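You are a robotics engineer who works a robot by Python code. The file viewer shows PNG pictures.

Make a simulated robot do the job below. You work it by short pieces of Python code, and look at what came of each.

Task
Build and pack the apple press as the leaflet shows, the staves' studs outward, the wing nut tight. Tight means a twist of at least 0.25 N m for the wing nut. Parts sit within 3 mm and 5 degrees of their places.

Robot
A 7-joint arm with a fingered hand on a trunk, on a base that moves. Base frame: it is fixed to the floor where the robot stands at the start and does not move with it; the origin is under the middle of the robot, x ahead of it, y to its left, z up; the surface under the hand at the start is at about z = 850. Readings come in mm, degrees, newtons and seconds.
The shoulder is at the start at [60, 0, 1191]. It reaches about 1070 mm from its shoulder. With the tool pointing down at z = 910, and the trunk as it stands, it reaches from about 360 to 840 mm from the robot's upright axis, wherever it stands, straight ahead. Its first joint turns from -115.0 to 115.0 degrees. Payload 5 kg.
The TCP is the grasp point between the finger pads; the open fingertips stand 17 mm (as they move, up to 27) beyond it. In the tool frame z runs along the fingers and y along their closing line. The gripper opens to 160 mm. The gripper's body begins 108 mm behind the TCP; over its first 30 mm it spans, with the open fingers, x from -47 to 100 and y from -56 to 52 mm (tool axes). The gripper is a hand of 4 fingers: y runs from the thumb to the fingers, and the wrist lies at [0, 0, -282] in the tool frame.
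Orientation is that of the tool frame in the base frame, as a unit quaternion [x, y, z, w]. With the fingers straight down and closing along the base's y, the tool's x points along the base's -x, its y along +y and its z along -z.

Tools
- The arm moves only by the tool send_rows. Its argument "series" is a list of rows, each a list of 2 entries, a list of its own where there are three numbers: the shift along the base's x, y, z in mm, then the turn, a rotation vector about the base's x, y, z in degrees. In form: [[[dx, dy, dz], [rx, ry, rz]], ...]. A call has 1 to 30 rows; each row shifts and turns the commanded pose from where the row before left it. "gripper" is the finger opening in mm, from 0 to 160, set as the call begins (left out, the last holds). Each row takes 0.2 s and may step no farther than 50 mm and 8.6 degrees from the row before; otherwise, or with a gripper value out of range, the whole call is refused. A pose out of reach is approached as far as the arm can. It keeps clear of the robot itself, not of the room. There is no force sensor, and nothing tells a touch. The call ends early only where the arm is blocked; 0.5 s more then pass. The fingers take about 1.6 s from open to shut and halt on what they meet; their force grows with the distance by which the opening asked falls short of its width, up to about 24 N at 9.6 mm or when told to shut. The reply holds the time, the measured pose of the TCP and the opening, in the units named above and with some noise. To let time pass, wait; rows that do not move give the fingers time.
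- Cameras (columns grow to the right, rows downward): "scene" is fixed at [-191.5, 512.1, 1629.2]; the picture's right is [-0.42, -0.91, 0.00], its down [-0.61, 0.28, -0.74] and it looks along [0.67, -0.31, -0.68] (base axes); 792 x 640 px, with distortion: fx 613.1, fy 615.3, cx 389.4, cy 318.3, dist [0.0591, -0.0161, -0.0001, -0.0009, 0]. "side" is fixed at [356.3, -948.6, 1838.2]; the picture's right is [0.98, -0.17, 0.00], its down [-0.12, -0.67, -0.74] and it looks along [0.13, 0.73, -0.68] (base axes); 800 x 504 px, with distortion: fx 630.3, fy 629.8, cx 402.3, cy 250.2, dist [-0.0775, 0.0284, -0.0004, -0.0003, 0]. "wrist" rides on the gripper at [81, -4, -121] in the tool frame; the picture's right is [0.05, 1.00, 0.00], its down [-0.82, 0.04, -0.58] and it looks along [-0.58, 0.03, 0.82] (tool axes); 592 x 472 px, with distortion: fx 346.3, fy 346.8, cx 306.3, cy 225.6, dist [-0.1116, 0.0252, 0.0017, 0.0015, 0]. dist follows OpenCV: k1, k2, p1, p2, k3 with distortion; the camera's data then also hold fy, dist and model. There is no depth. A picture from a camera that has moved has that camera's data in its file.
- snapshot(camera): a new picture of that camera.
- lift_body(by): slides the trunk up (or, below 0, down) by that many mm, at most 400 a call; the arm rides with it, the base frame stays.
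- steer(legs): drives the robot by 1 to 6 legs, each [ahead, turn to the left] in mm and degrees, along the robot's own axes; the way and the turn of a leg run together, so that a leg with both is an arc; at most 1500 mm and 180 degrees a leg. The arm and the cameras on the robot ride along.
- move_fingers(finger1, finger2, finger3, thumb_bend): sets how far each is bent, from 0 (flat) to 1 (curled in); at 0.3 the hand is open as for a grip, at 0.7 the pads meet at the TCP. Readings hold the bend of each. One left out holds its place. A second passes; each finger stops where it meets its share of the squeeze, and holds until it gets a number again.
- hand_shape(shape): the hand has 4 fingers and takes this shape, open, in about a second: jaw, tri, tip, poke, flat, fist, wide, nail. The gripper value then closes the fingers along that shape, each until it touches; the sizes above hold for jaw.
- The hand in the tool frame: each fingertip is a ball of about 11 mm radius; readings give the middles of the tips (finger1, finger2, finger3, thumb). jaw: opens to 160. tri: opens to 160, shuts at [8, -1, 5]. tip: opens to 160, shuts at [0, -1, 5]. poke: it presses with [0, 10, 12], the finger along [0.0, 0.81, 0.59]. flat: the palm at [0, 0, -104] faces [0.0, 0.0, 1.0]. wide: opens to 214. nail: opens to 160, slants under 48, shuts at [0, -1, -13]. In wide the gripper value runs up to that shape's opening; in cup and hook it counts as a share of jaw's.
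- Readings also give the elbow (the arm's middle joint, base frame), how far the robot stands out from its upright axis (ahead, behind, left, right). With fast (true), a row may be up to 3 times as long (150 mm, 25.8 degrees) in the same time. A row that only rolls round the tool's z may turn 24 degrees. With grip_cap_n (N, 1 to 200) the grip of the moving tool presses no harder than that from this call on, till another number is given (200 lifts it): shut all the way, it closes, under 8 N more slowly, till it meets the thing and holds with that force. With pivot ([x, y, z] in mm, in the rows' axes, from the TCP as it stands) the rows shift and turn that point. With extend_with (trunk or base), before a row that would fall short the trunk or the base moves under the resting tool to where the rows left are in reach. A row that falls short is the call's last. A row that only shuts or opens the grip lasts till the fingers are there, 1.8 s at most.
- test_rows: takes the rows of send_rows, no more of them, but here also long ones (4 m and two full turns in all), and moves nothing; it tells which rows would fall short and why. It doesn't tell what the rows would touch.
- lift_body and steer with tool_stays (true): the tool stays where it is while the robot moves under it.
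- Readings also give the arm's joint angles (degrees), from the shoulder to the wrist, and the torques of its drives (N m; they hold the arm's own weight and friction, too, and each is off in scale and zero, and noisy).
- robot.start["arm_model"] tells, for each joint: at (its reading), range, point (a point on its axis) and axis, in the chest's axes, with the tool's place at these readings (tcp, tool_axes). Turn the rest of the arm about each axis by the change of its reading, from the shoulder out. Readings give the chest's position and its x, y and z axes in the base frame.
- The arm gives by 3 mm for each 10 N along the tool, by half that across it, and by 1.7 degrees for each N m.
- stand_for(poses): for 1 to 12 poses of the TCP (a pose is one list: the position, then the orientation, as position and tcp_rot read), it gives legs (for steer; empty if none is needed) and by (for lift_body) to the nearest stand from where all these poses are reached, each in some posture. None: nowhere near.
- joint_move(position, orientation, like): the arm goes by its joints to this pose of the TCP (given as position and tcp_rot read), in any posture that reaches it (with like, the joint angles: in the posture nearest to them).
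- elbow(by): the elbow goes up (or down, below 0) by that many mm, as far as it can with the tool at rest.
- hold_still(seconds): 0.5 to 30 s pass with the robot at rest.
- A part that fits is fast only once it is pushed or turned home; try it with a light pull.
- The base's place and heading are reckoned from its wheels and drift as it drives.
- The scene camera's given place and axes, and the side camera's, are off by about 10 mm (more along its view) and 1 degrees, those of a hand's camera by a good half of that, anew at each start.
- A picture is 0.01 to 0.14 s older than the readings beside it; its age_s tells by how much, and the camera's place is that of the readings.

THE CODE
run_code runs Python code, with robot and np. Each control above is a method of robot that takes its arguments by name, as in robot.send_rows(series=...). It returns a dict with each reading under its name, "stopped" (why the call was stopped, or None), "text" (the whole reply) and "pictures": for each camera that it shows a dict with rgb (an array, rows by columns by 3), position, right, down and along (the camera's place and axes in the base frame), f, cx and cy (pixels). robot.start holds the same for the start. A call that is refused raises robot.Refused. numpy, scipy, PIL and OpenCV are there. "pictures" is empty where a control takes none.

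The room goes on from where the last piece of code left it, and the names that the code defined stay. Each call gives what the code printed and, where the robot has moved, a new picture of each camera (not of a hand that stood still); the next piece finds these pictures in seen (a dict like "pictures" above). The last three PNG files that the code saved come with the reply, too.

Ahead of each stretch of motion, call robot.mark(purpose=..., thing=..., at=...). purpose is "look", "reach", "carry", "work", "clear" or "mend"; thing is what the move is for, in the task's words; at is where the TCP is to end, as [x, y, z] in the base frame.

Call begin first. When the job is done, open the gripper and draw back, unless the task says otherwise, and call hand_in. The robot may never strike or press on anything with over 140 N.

Request:
begin()

```text
The code runs in /workdir/runs/start0.
time: 0.0
position: [526.4, 84.7, 1100.7]
tcp_rot: [0.0, 1.0, 0.001, 0.0]
finger_gap: 159.9
shape: jaw
bend: [0.3, 0.3, 0.3, 0.3]
fingertips: [[30.2, 89.6, 6.8], [-0.2, 89.9, 6.6], [-29.9, 89.9, 7.1], [0.9, -92.0, 3.7]]
joint angles: [-10.7, 12.3, -0.5, 110.1, -18.4, 67.6, -98.4]
joint torques: [-0.45, -24.78, -0.35, -12.74, 0.03, 0.01, -0.02]
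elbow: [178.8, 22.2, 1559.2]
trunk travel left (down, up): [-800.0, 190.0]
robot x, y, heading: [1.0, 4.6, 0.2]
stands out: [582.0, 302.0, 345.0, 345.0]
chest position: [0.3, 0.8, 1190.4]
chest axes: [[1.0, 0.0, 0.0], [0.0, 1.0, -0.0001], [0.0, 0.0001, 1.0]]
at 0 s; pictures: scene, wrist, side
```

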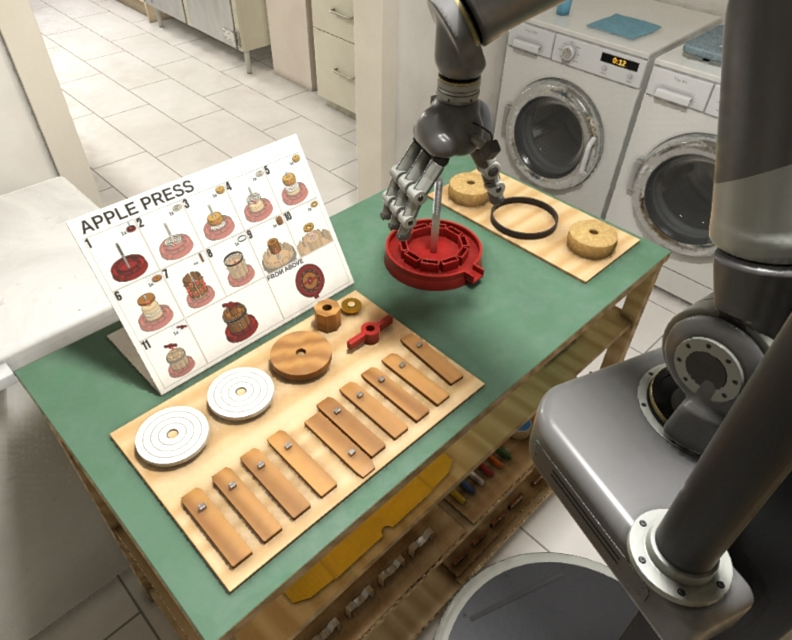

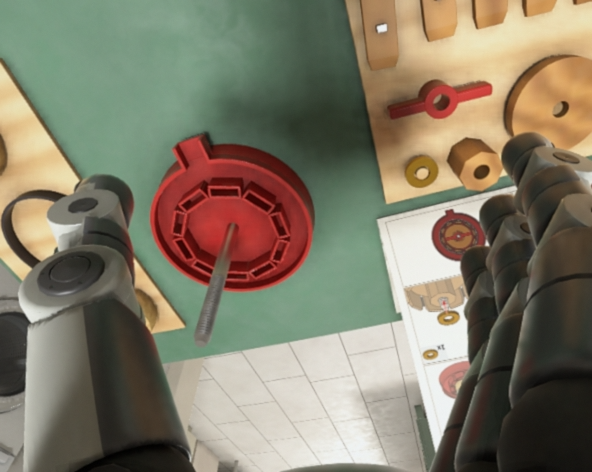

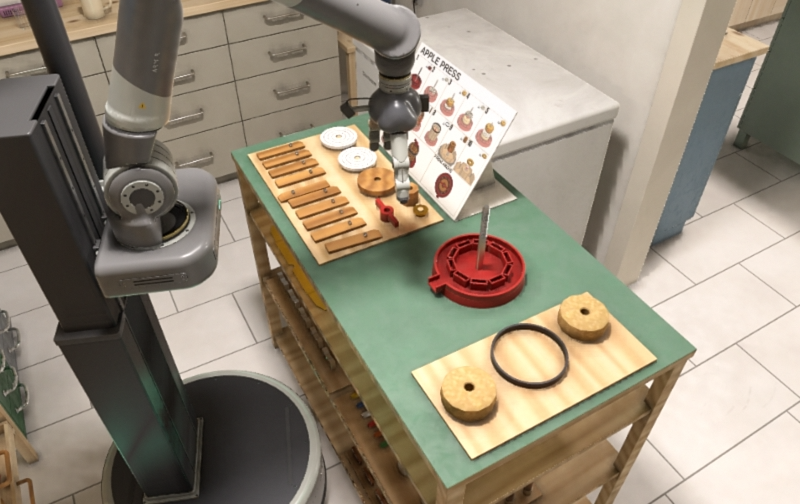

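```python
import cv2, json
from PIL import Image
print(robot.start.keys())
for k,v in robot.start.items():
    if k not in('pictures','text'): print(k,v)
P=robot.start['pictures']
for c in P:
    print(c,{k:v for k,v in P[c].items() if k!='rgb'})
def crop(rgb,x0,y0,x1,y1,s,name):
    im=cv2.resize(rgb[y0:y1,x0:x1],None,fx=s,fy=s,interpolation=cv2.INTER_CUBIC)
    Image.fromarray(im).save(name)
crop(P['scene']['rgb'],60,120,370,400,4,'a.png')
crop(P['side']['rgb'],390,30,530,230,5,'b.png')
```

```text
dict_keys(['stopped', 'text', 'time', 'position', 'tcp_rot', 'finger_gap', 'shape', 'bend', 'fingertips', 'joint angles', 'joint torques', 'elbow', 'trunk travel left (down, up)', 'robot x, y, heading', 'stands out', 'chest position', 'chest axes', 'pictures', 'arm_model'])
stopped None
time 0.0
position [526.4, 84.7, 1100.7]
tcp_rot [0.0, 1.0, 0.001, 0.0]
finger_gap 159.9
shape jaw
bend [0.3, 0.3, 0.3, 0.3]
fingertips [[30.2, 89.6, 6.8], [-0.2, 89.9, 6.6], [-29.9, 89.9, 7.1], [0.9, -92.0, 3.7]]
joint angles [-10.7, 12.3, -0.5, 110.1, -18.4, 67.6, -98.4]
joint torques [-0.45, -24.78, -0.35, -12.74, 0.03, 0.01, -0.02]
elbow [178.8, 22.2, 1559.2]
trunk travel left (down, up) [-800.0, 190.0]
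robot x, y, heading [1.0, 4.6, 0.2]
stands out [582.0, 302.0, 345.0, 345.0]
chest position [0.3, 0.8, 1190.4]
chest axes [[1.0, 0.0, 0.0], [0.0, 1.0, -0.0001], [0.0, 0.0001, 1.0]]
arm_model {'at': [-10.69, 12.29, -0.52, 110.14, -18.38, 67.58, -98.38], 'range': [[-112.0, 112.0], [-18.0, 155.0], [-147.0, 147.0], [2.0, 147.0], [-164.0, 164.0], [-164.0, 164.0], [-172.0, 172.0]], 'point': [[60.0, -0.1, -99.9], [59.9, -0.1, 0.1], [84.2, 4.5, 113.5], [178.9, 22.0, 369.7], [304.3, 44.4, 335.6], [526.4, 84.1, 192.3], [526.4, 84.1, 122.3]], 'axis': [[0.0, 0.0001, -1.0], [-0.1856, 0.9826, 0.0001], [0.2091, 0.0394, 0.9771], [-0.1769, 0.9842, -0.0018], [0.831, 0.1484, -0.5361], [0.1263, 0.8567, -0.5001], [0.0001, 0.0001, -1.0]], 'slides': [False, False, False, False, False, False, False], 'tcp': [526.4, 84.1, -89.4], 'tool_axes': [[-1.0, 0.0, -0.0001], [0.0, 1.0, 0.0001], [0.0001, 0.0001, -1.0]]}
scene {'position': array([-191.5,  512.1, 1629.2]), 'right': array([-0.4204, -0.9074,  0.    ]), 'down': array([-0.6145,  0.2847, -0.7358]), 'along': array([ 0.6676, -0.3093, -0.6772]), 'f': 613.1, 'cx': 389.4, 'cy': 318.3, 'fy': 615.3, 'dist': array([ 0.0591, -0.0161, -0.0001, -0.0009,  0.    ]), 'model': 'radial', 'age_s': 0.101}
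wrist {'position': array([ 445.3,   78.7, 1223.3]), 'right': array([-4.990e-02,  9.988e-01, -7.000e-04]), 'down': array([0.815 , 0.0411, 0.578 ]), 'along': array([ 0.5773,  0.0282, -0.816 ]), 'f': 346.3, 'cx': 306.3, 'cy': 225.6, 'fy': 346.8, 'dist': array([-0.1116,  0.0252,  0.0017,  0.0015,  0.    ]), 'model': 'radial', 'age_s': 0.025}
side {'position': array([ 356.3, -948.6, 1838.2]), 'right': array([ 0.9847, -0.1744,  0.    ]), 'down': array([-0.118 , -0.6659, -0.7366]), 'along': array([ 0.1285,  0.7253, -0.6763]), 'f': 630.3, 'cx': 402.3, 'cy': 250.2, 'fy': 629.8, 'dist': array([-0.0775,  0.0284, -0.0004, -0.0003,  0.    ]), 'model': 'radial', 'age_s': 0.094}
at 0 s; pictures: a.png, b.png
```

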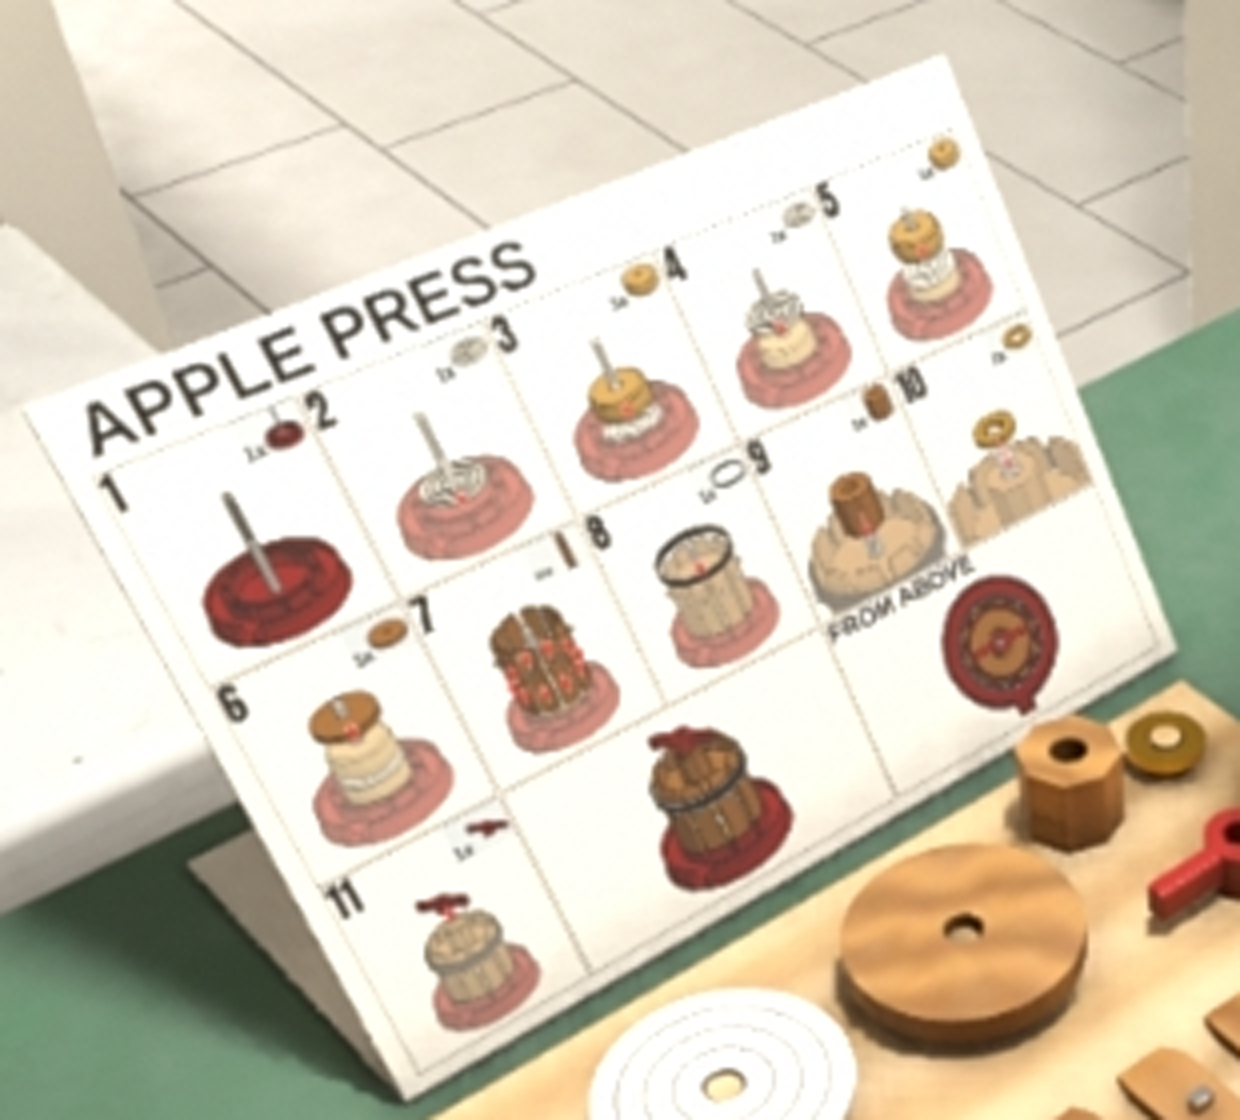

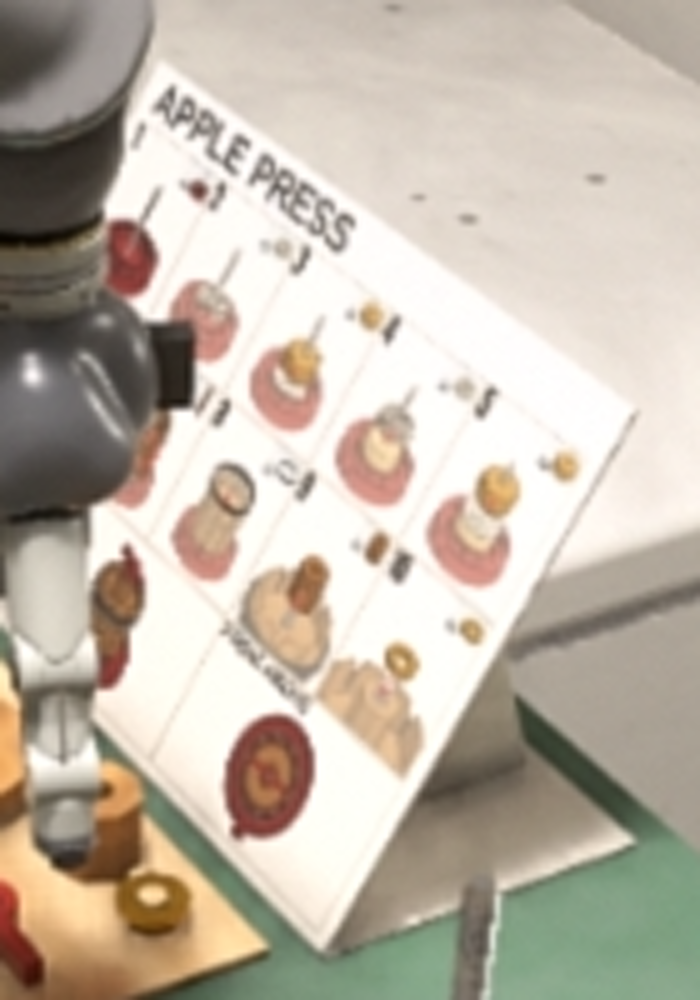

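```python
def avg(cam,n=6):
    ims=[]
    for i in range(n):
        r=robot.snapshot(camera=cam)
        p=r['pictures'][cam]
        ims.append(p['rgb'].astype(np.float32))
    p=dict(p); p['rgb']=np.clip(np.mean(ims,0),0,255).astype(np.uint8)
    return p
S0={c:avg(c) for c in ['scene','side','wrist']}
crop(S0['scene']['rgb'],100,280,500,600,3.5,'a.png')
crop(S0['side']['rgb'],240,110,460,270,6,'b.png')
crop(S0['wrist']['rgb'],130,110,340,360,5,'c.png')
```

```text
at 0 s; pictures: a.png, b.png, c.png
```

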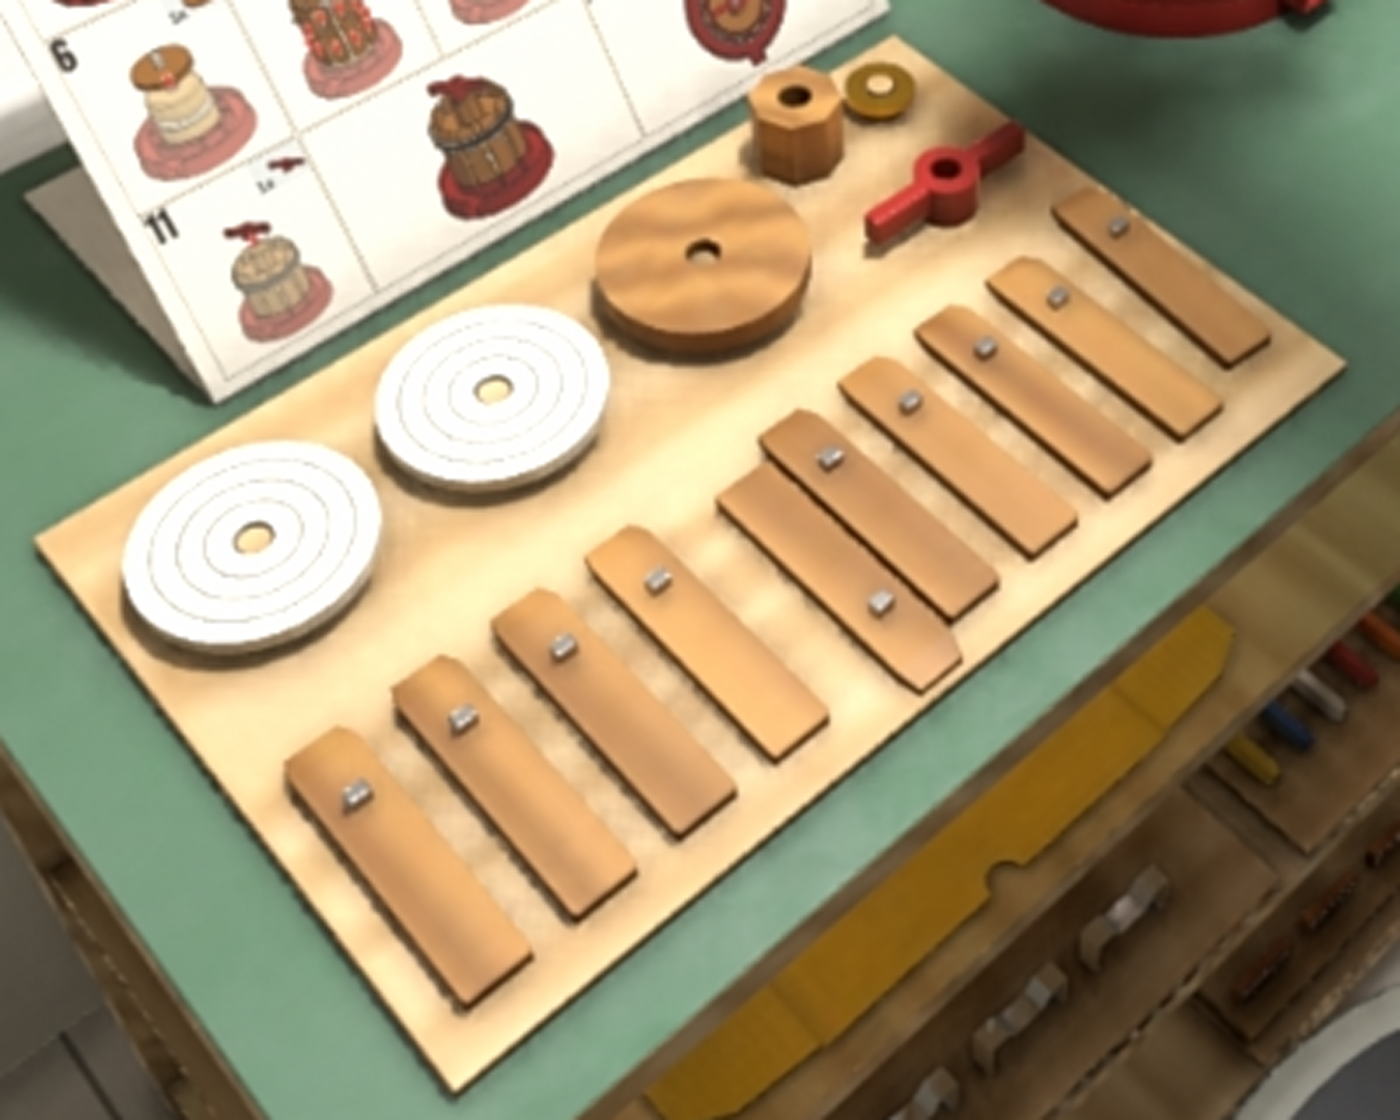

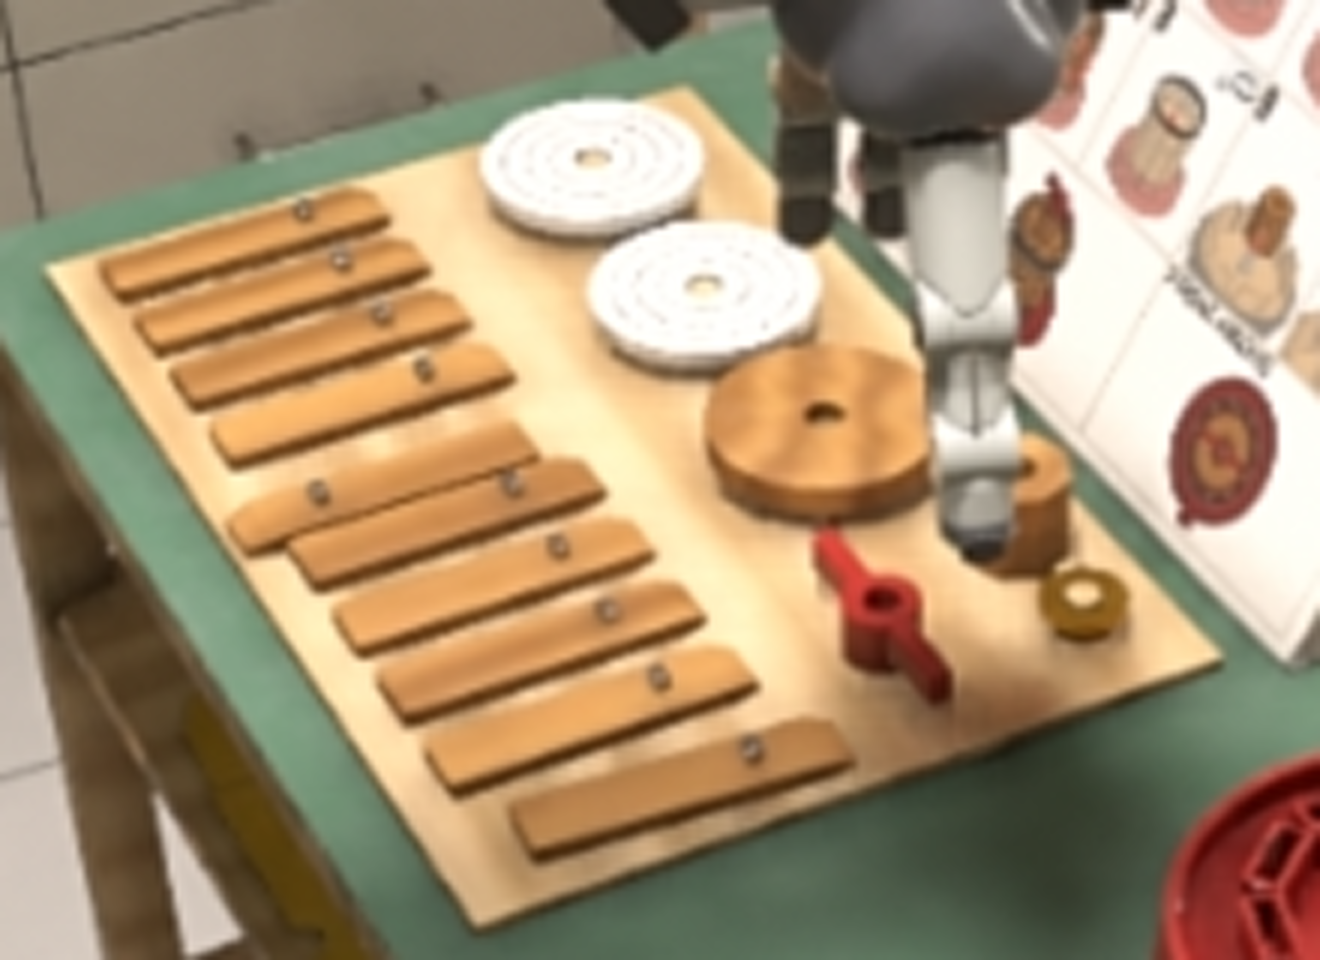

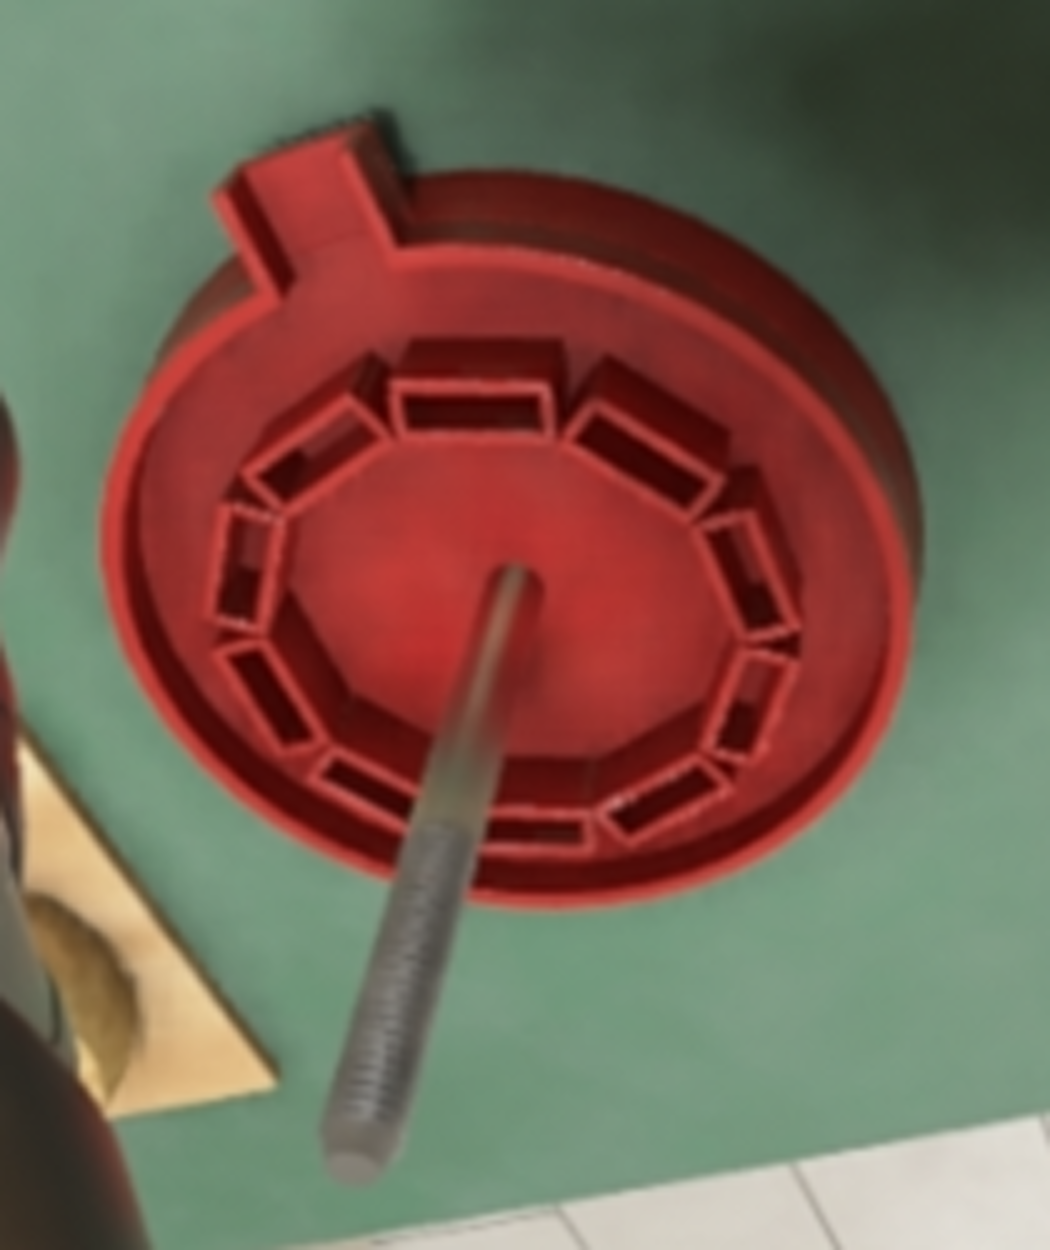

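```python
crop(S0['scene']['rgb'],370,150,650,300,5,'a.png')
crop(S0['side']['rgb'],400,190,700,480,4.5,'b.png')
crop(S0['wrist']['rgb'],340,0,592,300,4.5,'c.png')
```

```text
at 0 s; pictures: a.png, b.png, c.png
```

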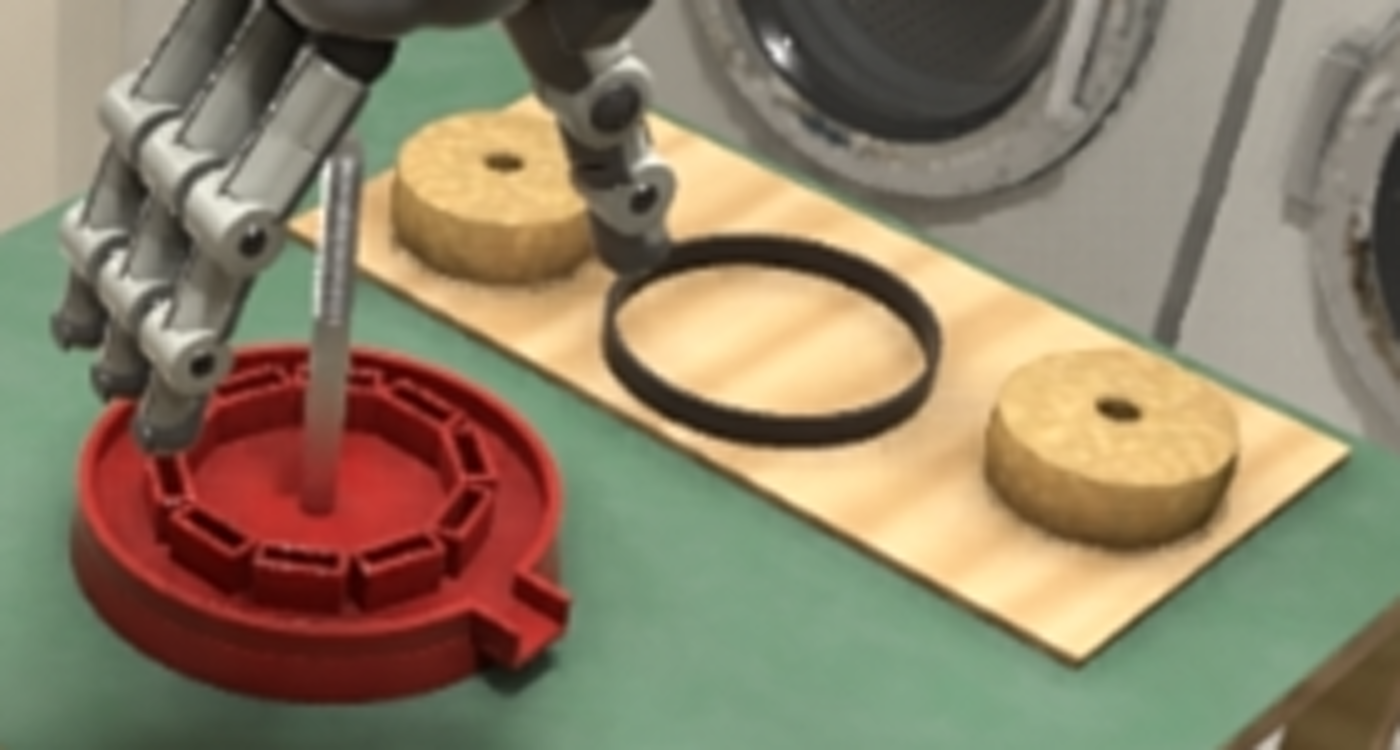

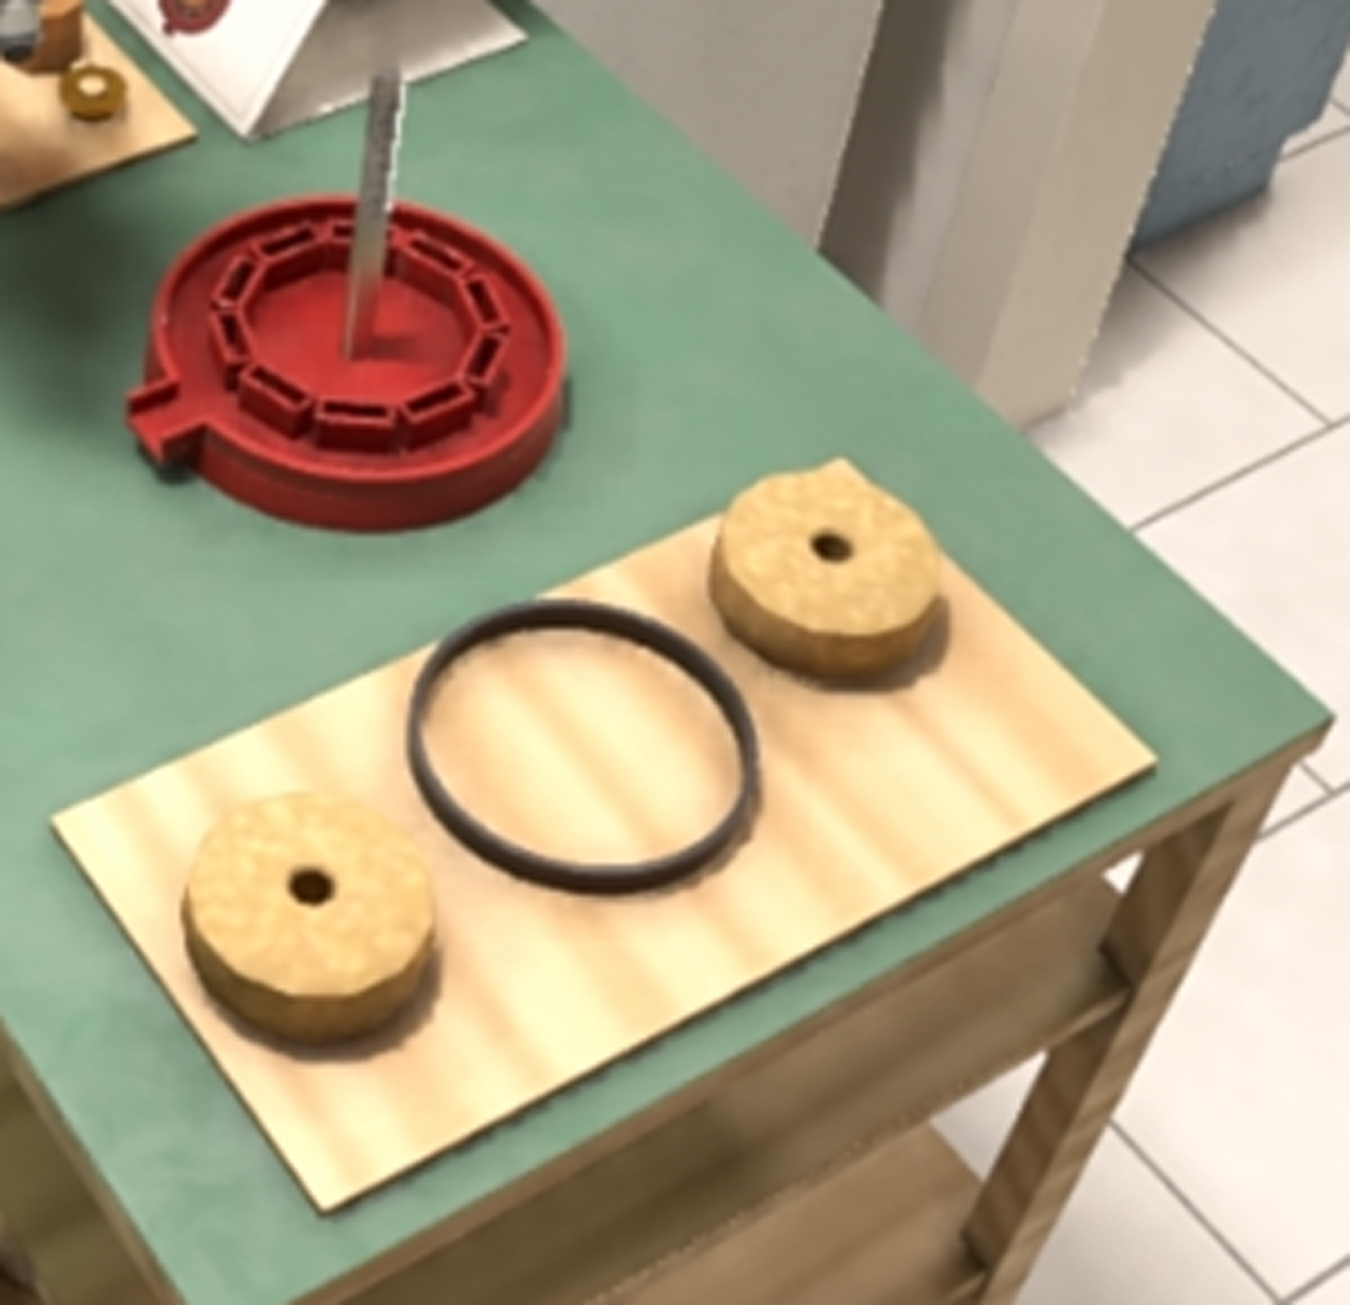

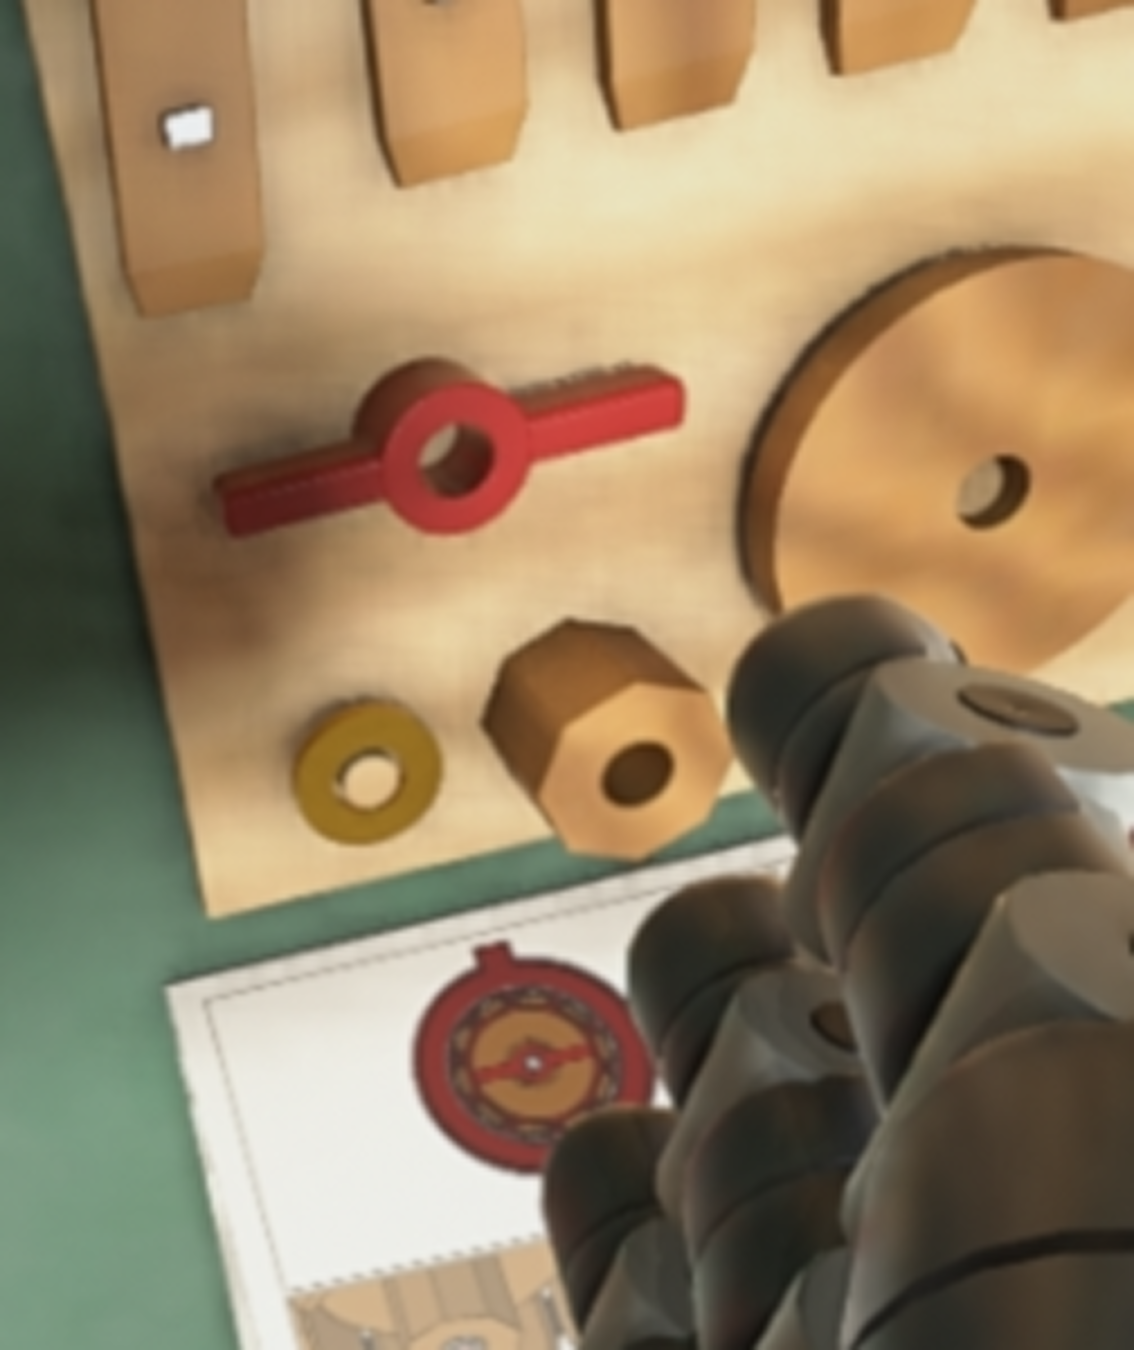

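```python
from scipy.spatial.transform import Rotation as Rot
from scipy.optimize import least_squares
np.set_printoptions(precision=2,suppress=True,linewidth=160)
def camK(p): return np.array([[p['f'],0,p['cx']],[0,p['fy'],p['cy']],[0,0,1.]])
def orth(M):
    u,s,vt=np.linalg.svd(M); return u@vt
class Cam:
    def __init__(s,K,d,R,t): s.K=K; s.d=np.array(d,float); s.R=R; s.t=np.array(t,float)  # R cols = right,down,along
    def proj(s,X):
        X=np.atleast_2d(np.array(X,float)); c=(X-s.t)@s.R
        x=c[:,0]/c[:,2]; y=c[:,1]/c[:,2]; r2=x*x+y*y; k1,k2,p1,p2,k3=s.d
        f=1+k1*r2+k2*r2*r2+k3*r2**3
        xd=x*f+2*p1*x*y+p2*(r2+2*x*x); yd=y*f+p1*(r2+2*y*y)+2*p2*x*y
        return np.stack([s.K[0,0]*xd+s.K[0,2],s.K[1,1]*yd+s.K[1,2]],1)
    def ray(s,uv):
        uv=np.array(uv,float).reshape(-1,1,2)
        n=cv2.undistortPointsIter(uv,s.K,s.d,None,None,(3,50,1e-9)).reshape(-1,2)
        v=np.c_[n,np.ones(len(n))]@s.R.T
        return v/np.linalg.norm(v,axis=1)[:,None]
    def onz(s,uv,z):
        v=s.ray(uv); return np.squeeze(s.t+v*((z-s.t[2])/v[:,2])[:,None])
    def pert(s,e): return Cam(s.K,s.d,s.R@Rot.from_rotvec(np.radians(e[3:6])).as_matrix(),s.t+s.R@e[:3])
def mkcam(p): return Cam(camK(p),p['dist'],orth(np.c_[p['right'],p['down'],p['along']]),p['position'])
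def cp(x0,y0,s): return lambda X,Y:(x0+(X+.5)/s-.5,y0+(Y+.5)/s-.5)
def tri(cs,uvs):
    A=np.zeros((3,3));b=np.zeros(3)
    for c,uv in zip(cs,uvs):
        v=c.ray(uv)[0];M=np.eye(3)-np.outer(v,v);A+=M;b+=M@c.t
    return np.linalg.solve(A,b)
VIEW={'scene':('scene',mkcam(S0['scene'])),'side':('side',mkcam(S0['side'])),'w0':('wrist',mkcam(S0['wrist']))}
OBS=[]
def add(view,f,d):
    for k,xy in d.items(): OBS.append((view,k,np.array(f(*xy))))
add('scene',cp(100,280,3.5),dict(b1FL=(36,541),b1NL=(455,1088),b1NR=(1346,364),b1FR=(893,36),mat1=(255,538),mat2=(492,390),plate=(703,251),block=(794,95),washer=(880,84),nut=(946,168),
  s1=(356,792),s2=(462,715),s3=(564,644),s4=(657,577),s5=(880,600),s6=(831,455),s7=(909,399),s8=(985,345),s9=(1058,294),s10=(1118,224),lfR=(889,10)))
add('side',cp(240,110,6),dict(b1NL=(46,268),b1FL=(688,88),b1FR=(1222,657),b1NR=(476,926),mat1=(593,157),mat2=(704,286),plate=(825,411),washer=(1083,592),nut=(883,598),
  s1=(304,206),s2=(341,257),s3=(381,310),s4=(424,366),s5=(318,489),s6=(511,480),s7=(558,543),s8=(608,607),s9=(658,674),s10=(752,745),lfR=(1287,662)))
add('w0',cp(340,0,4.5),dict(b1FR=(208,916),washer=(369,779),block=(637,773),nut=(457,460),plate=(993,491),s10=(188,128),lfR=(165,987)))
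add('scene',cp(370,150,5),dict(cakeF=(503,161),cakeN=(1119,408),b2NL=(1078,660),b2NR=(1351,452),b2FL=(285,226),spT=(344,143),spoutL=(521,638),spoutR=(569,597)))
add('side',cp(400,190,4.5),dict(cakeF=(831,546),cakeN=(312,887),b2NL=(52,821),b2NR=(327,1209),b2FR=(1157,763),b2FL=(843,458),spT=(390,62),spoutL=(129,403),spoutR=(161,442)))
add('w0',cp(130,110,5),dict(spT=(354,1167),b2FL=(279,1083),spoutR=(216,196),spoutL=(345,150)))
names=sorted({o[1] for o in OBS})
for n in names:
    oo=[o for o in OBS if o[1]==n]
    if len(oo)>1:
        X=tri([VIEW[o[0]][1] for o in oo],[o[2] for o in oo])
        print(n,X,[(o[0],np.round(VIEW[o[0]][1].proj(X)[0]-o[2],1).tolist()) for o in oo])
```

```text
b1FL [498.58 652.4  869.84] [('scene', [0.8, 1.0]), ('side', [0.4, -0.5])]
b1FR [660.32 188.32 864.99] [('scene', [1.4, 0.7]), ('side', [0.9, -0.4]), ('w0', [1.7, -0.0])]
b1NL [191.38 547.41 871.53] [('scene', [1.2, 1.5]), ('side', [0.6, -0.5])]
b1NR [351.59  86.53 863.11] [('scene', [0.9, 0.9]), ('side', [0.7, -0.6])]
b2FL [912.86 -98.   862.28] [('scene', [0.8, 0.6]), ('side', [0.8, -1.0]), ('w0', [0.3, -0.5])]
b2NL [ 501.17 -236.54  857.27] [('scene', [0.8, 0.7]), ('side', [0.8, -0.7])]
b2NR [ 569.79 -432.26  854.44] [('scene', [0.2, 0.2]), ('side', [0.3, -0.3])]
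block [594.08 269.64 904.99] [('scene', [0.8, 0.8]), ('w0', [0.9, 1.8])]
cakeF [ 863.86 -182.68  901.1 ] [('scene', [0.5, 0.7]), ('side', [0.6, -0.8])]
cakeN [ 590.96 -315.9   897.32] [('scene', [0.5, 0.5]), ('side', [0.6, -0.6])]
lfR [684.94 181.04 863.7 ] [('scene', [1.1, 0.3]), ('side', [0.6, -0.0]), ('w0', [1.9, 0.1])]
mat1 [444.74 567.32 888.86] [('scene', [0.6, 0.7]), ('side', [0.3, -0.4])]
mat2 [483.59 456.93 886.51] [('scene', [0.8, 1.0]), ('side', [0.5, -0.6])]
nut [526.91 214.62 891.64] [('scene', [1.1, 0.2]), ('side', [0.9, 0.2]), ('w0', [2.8, -0.9])]
plate [522.99 342.63 890.63] [('scene', [1.5, 0.5]), ('side', [1.2, 0.7]), ('w0', [4.9, -0.3])]
s1 [310.39 554.2  886.18] [('scene', [0.8, 1.0]), ('side', [0.4, -0.4])]
s10 [466.47 148.81 879.86] [('scene', [1.0, -0.0]), ('side', [1.5, 0.1]), ('w0', [2.9, -3.0])]
s2 [325.47 509.74 886.07] [('scene', [1.0, 1.2]), ('side', [0.6, -0.6])]
s3 [340.68 464.78 885.6 ] [('scene', [0.9, 1.1]), ('side', [0.5, -0.5])]
s4 [356.74 420.67 884.25] [('scene', [1.0, 1.1]), ('side', [0.6, -0.6])]
s5 [307.21 340.61 883.67] [('scene', [1.0, 1.1]), ('side', [0.6, -0.6])]
s6 [386.84 331.75 884.  ] [('scene', [0.7, 0.9]), ('side', [0.5, -0.5])]
s7 [402.58 287.76 882.61] [('scene', [0.9, 1.0]), ('side', [0.6, -0.6])]
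s8 [418.38 243.06 882.04] [('scene', [0.8, 0.9]), ('side', [0.6, -0.6])]
s9 [433.48 198.19 881.7 ] [('scene', [0.8, 0.9]), ('side', [0.6, -0.6])]
spT [ 694.6     2.51 1048.26] [('scene', [-0.6, -1.5]), ('side', [-1.0, 1.5]), ('w0', [0.9, 0.5])]
spoutL [578.58 -25.33 885.61] [('scene', [0.6, -0.0]), ('side', [1.2, -0.5]), ('w0', [0.7, -2.2])]
spoutR [588.76 -53.65 887.62] [('scene', [1.0, 0.5]), ('side', [1.6, -1.1]), ('w0', [0.5, -2.2])]
washer [608.51 216.64 882.25] [('scene', [1.3, 0.5]), ('side', [0.9, -0.0]), ('w0', [2.5, -0.1])]
at 0 s; pictures: none, as the robot has not moved
```

```python
def pose(r): return np.array(r['position'],float), Rot.from_quat(r['tcp_rot']).as_matrix()
p0,R0=pose(robot.start)
FIX=[]  # (view, known 3D point, uv, sigma px)
ft=np.array(robot.start['fingertips'])
f=cp(370,150,5)
for i,xy in enumerate([(166,422),(119,368),(79,320),(630,243)]): FIX.append(('scene',p0+R0@ft[i],np.array(f(*xy)),1.5))
FIX.append(('side',p0+R0@ft[3],np.array(cp(240,110,6)(978,527)),1.5))
GROUPS=[['b1FL','b1FR','b1NL','b1NR','b2FL','b2NL','b2NR','b2FR'],['mat1','mat2'],['cakeF','cakeN'],['s%d'%i for i in range(1,11)],['spoutL','spoutR']]
def BA(verbose=True):
    global CAL,PTS,VOFF
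    names=sorted({o[1] for o in OBS}); ni={n:i for i,n in enumerate(names)}
    wv=[v for v in VIEW if VIEW[v][0]=='wrist']; wi={v:i for i,v in enumerate(wv)}
    X0=[]
    for n in names:
        oo=[o for o in OBS if o[1]==n]
        X0.append(tri([VIEW[o[0]][1] for o in oo],[o[2] for o in oo]) if len(oo)>1 else VIEW[oo[0][0]][1].onz(oo[0][2],860))
    X0=np.array(X0); ci={'scene':0,'side':1,'wrist':2}; nw=len(wv)
    byv={v:[o for o in OBS if o[0]==v] for v in VIEW}
    def unpack(x):
        E=x[:18].reshape(3,6); W=x[18:18+6*nw].reshape(-1,6); X=x[18+6*nw:].reshape(-1,3)
        C={v:(VIEW[v][1].pert(E[ci[VIEW[v][0]]]+(W[wi[v]] if v in wi else 0))) for v in VIEW}
        return E,W,X,C
    def res(x):
        E,W,X,C=unpack(x); r=[]
        for v,oo in byv.items():
            if oo: r.append(((C[v].proj(X[[ni[o[1]] for o in oo]])-np.array([o[2] for o in oo]))/0.35).ravel())
        for v,Xk,uv,sg in FIX: r.append((C[v].proj(Xk)[0]-uv)/sg)
        for g in GROUPS:
            z=np.array([X[ni[n],2] for n in g if n in ni]); r.append((z-z.mean())/0.2)
        r.append((E/np.array([[7,7,12,.7,.7,.7]]*2+[[4,4,6,.4,.4,.4]])).ravel())
        r.append((W/np.array([.3,.3,.3,.06,.06,.06])).ravel())
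        r.append(((X-X0)/300).ravel())
        return np.concatenate(r)
    s=least_squares(res,np.r_[np.zeros(18+6*nw),X0.ravel()],loss='soft_l1',f_scale=2,x_scale='jac')
    E,W,X,C=unpack(s.x); CAL={k:E[i] for k,i in ci.items()}; PTS={n:X[ni[n]] for n in names}; VOFF=C
    cov=np.linalg.inv(s.jac.T@s.jac); sd=np.sqrt(np.diag(cov))
    if verbose:
        print('cost',s.cost,len(s.fun)); print(E); print('sd',sd[:18].reshape(3,6))
        for n in names:
            e=[(o[0],np.round(C[o[0]].proj(PTS[n])[0]-o[2],1).tolist()) for o in OBS if o[1]==n]
            print(n,PTS[n],sd[18+6*nw+3*ni[n]:][:3].round(1),[q for q in e if np.abs(q[1]).max()>0.7])
        for v,Xk,uv,sg in FIX: print(v,C[v].proj(Xk)[0]-uv,end='; ')
BA()
```

```text
cost 36.871726054680146 286
[[-6.51 -2.92 -5.64 -0.33  0.38 -0.88]
 [ 1.   -0.56  8.74 -0.09  0.07 -0.44]
 [ 0.68  0.78 -2.79  0.33  0.26 -0.02]]
sd [[3.85 2.69 7.05 0.14 0.2  0.18]
 [4.54 3.78 9.17 0.14 0.19 0.19]
 [1.79 1.75 2.56 0.2  0.22 0.22]]
b1FL [497.61 655.85 859.98] [3.5 4.1 2.5] []
b1FR [660.99 190.63 860.04] [2.5 1.8 2.5] []
b1NL [191.42 548.67 860.03] [3.7 3.5 2.5] []
b1NR [353.39  83.16 860.01] [2.3 1.6 2.5] []
b2FL [913.5  -96.07 860.02] [3.7 2.9 2.5] []
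b2FR [ 980.05 -292.55  860.01] [4.4 4.  2.5] []
b2NL [ 503.13 -239.59  859.97] [2.2 2.9 2.5] []
b2NR [ 571.84 -434.1   860.01] [2.7 4.2 2.5] []
block [590.38 272.31 903.86] [2.4 1.9 2.4] []
cakeF [ 864.84 -181.06  900.53] [3.5 3.2 2.4] []
cakeN [ 592.76 -317.65  900.51] [2.5 3.4 2.4] []
lfR [685.58 183.11 859.03] [2.6 1.9 2.6] []
mat1 [444.84 569.92 878.76] [3.2 3.5 2.5] []
mat2 [484.03 458.6  878.73] [2.9 2.8 2.5] []
nut [526.24 216.49 887.86] [2.2 1.6 2.4] []
plate [521.81 345.36 886.17] [2.5 2.2 2.4] []
s1 [310.11 555.96 876.66] [3.3 3.4 2.4] []
s10 [466.15 149.44 876.68] [2.1 1.5 2.4] []
s2 [326.02 511.15 876.69] [3.2 3.1 2.4] []
s3 [341.39 465.62 876.7 ] [3.  2.8 2.4] []
s4 [357.4  421.06 876.67] [2.9 2.6 2.4] []
s5 [308.32 339.61 876.68] [2.8 2.2 2.4] []
s6 [388.13 331.24 876.72] [2.6 2.1 2.4] []
s7 [403.83 286.97 876.68] [2.5 1.9 2.4] []
s8 [419.74 241.94 876.69] [2.4 1.7 2.4] []
s9 [435.08 196.78 876.71] [2.3 1.6 2.4] []
spT [ 696.77    2.55 1045.98] [2.5 2.  2.1] [('scene', [0.0, -1.6]), ('side', [-0.4, 1.8])]
spoutL [579.19 -25.28 884.35] [2.1 1.9 2.4] []
spoutR [590.42 -54.22 884.48] [2.2 2.  2.4] [('scene', [0.0, 0.9]), ('side', [1.1, -0.1])]
washer [608.6  218.85 877.72] [2.4 1.8 2.5] []
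scene [-0.49  0.17]; scene [0.32 0.35]; scene [0.42 0.32]; scene [-0.58 -0.86]; side [ 0.09 -0.87];
at 0 s; pictures: none, as the robot has not moved
```

```python
def ortho(rgb,cam,cx,cy,z,hx,hy,s=5,grid=10,lab=True):
    # image: up=+x, right=-y ; s px per mm
    xs=cx+hx-(np.arange(int(2*hx*s))+.5)/s; ys=cy+hy-(np.arange(int(2*hy*s))+.5)/s
    X,Y=np.meshgrid(xs,ys,indexing='ij')
    W=np.c_[X.ravel(),Y.ravel(),np.full(X.size,z)]
    uv=cam.proj(W).reshape(X.shape+(2,)).astype(np.float32)
    c=(W-cam.t)@cam.R; bad=((c[:,2]<=1)|(np.hypot(c[:,0],c[:,1])>1.6*c[:,2])).reshape(X.shape); uv[bad]=-10
    im=cv2.remap(rgb,uv[...,0],uv[...,1],cv2.INTER_CUBIC)
    if grid:
        for x in np.arange(np.ceil((cx-hx)/grid)*grid,cx+hx,grid):
            for y in np.arange(np.ceil((cy-hy)/grid)*grid,cy+hy,grid):
                cv2.circle(im,(int((cy+hy-y)*s),int((cx+hx-x)*s)),1,(0,255,255),-1)
        if lab:
            for x in np.arange(np.ceil((cx-hx)/grid/2)*grid*2,cx+hx,2*grid): cv2.putText(im,'%d'%x,(2,int((cx+hx-x)*s)+4),0,.4,(0,0,255),1)
            for y in np.arange(np.ceil((cy-hy)/grid/2)*grid*2,cy+hy,2*grid): cv2.putText(im,'%d'%y,(int((cy+hy-y)*s)-12,12),0,.4,(0,0,255),1)
    return im
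def save(im,n): Image.fromarray(im).save(n)
IMG={'scene':S0['scene']['rgb'],'side':S0['side']['rgb'],'w0':S0['wrist']['rgb']}
save(np.hstack([ortho(IMG[v],VOFF[v],690,0,895,120,105,3) for v in ['scene','side','w0']]),'a.png')
save(ortho(IMG['scene'],VOFF['scene'],420,370,870,240,300,2.5,20),'b.png')
save(ortho(IMG['w0'],VOFF['w0'],540,250,878,100,140,5),'c.png')
```

```text
at 0 s; pictures: a.png, b.png, c.png
```

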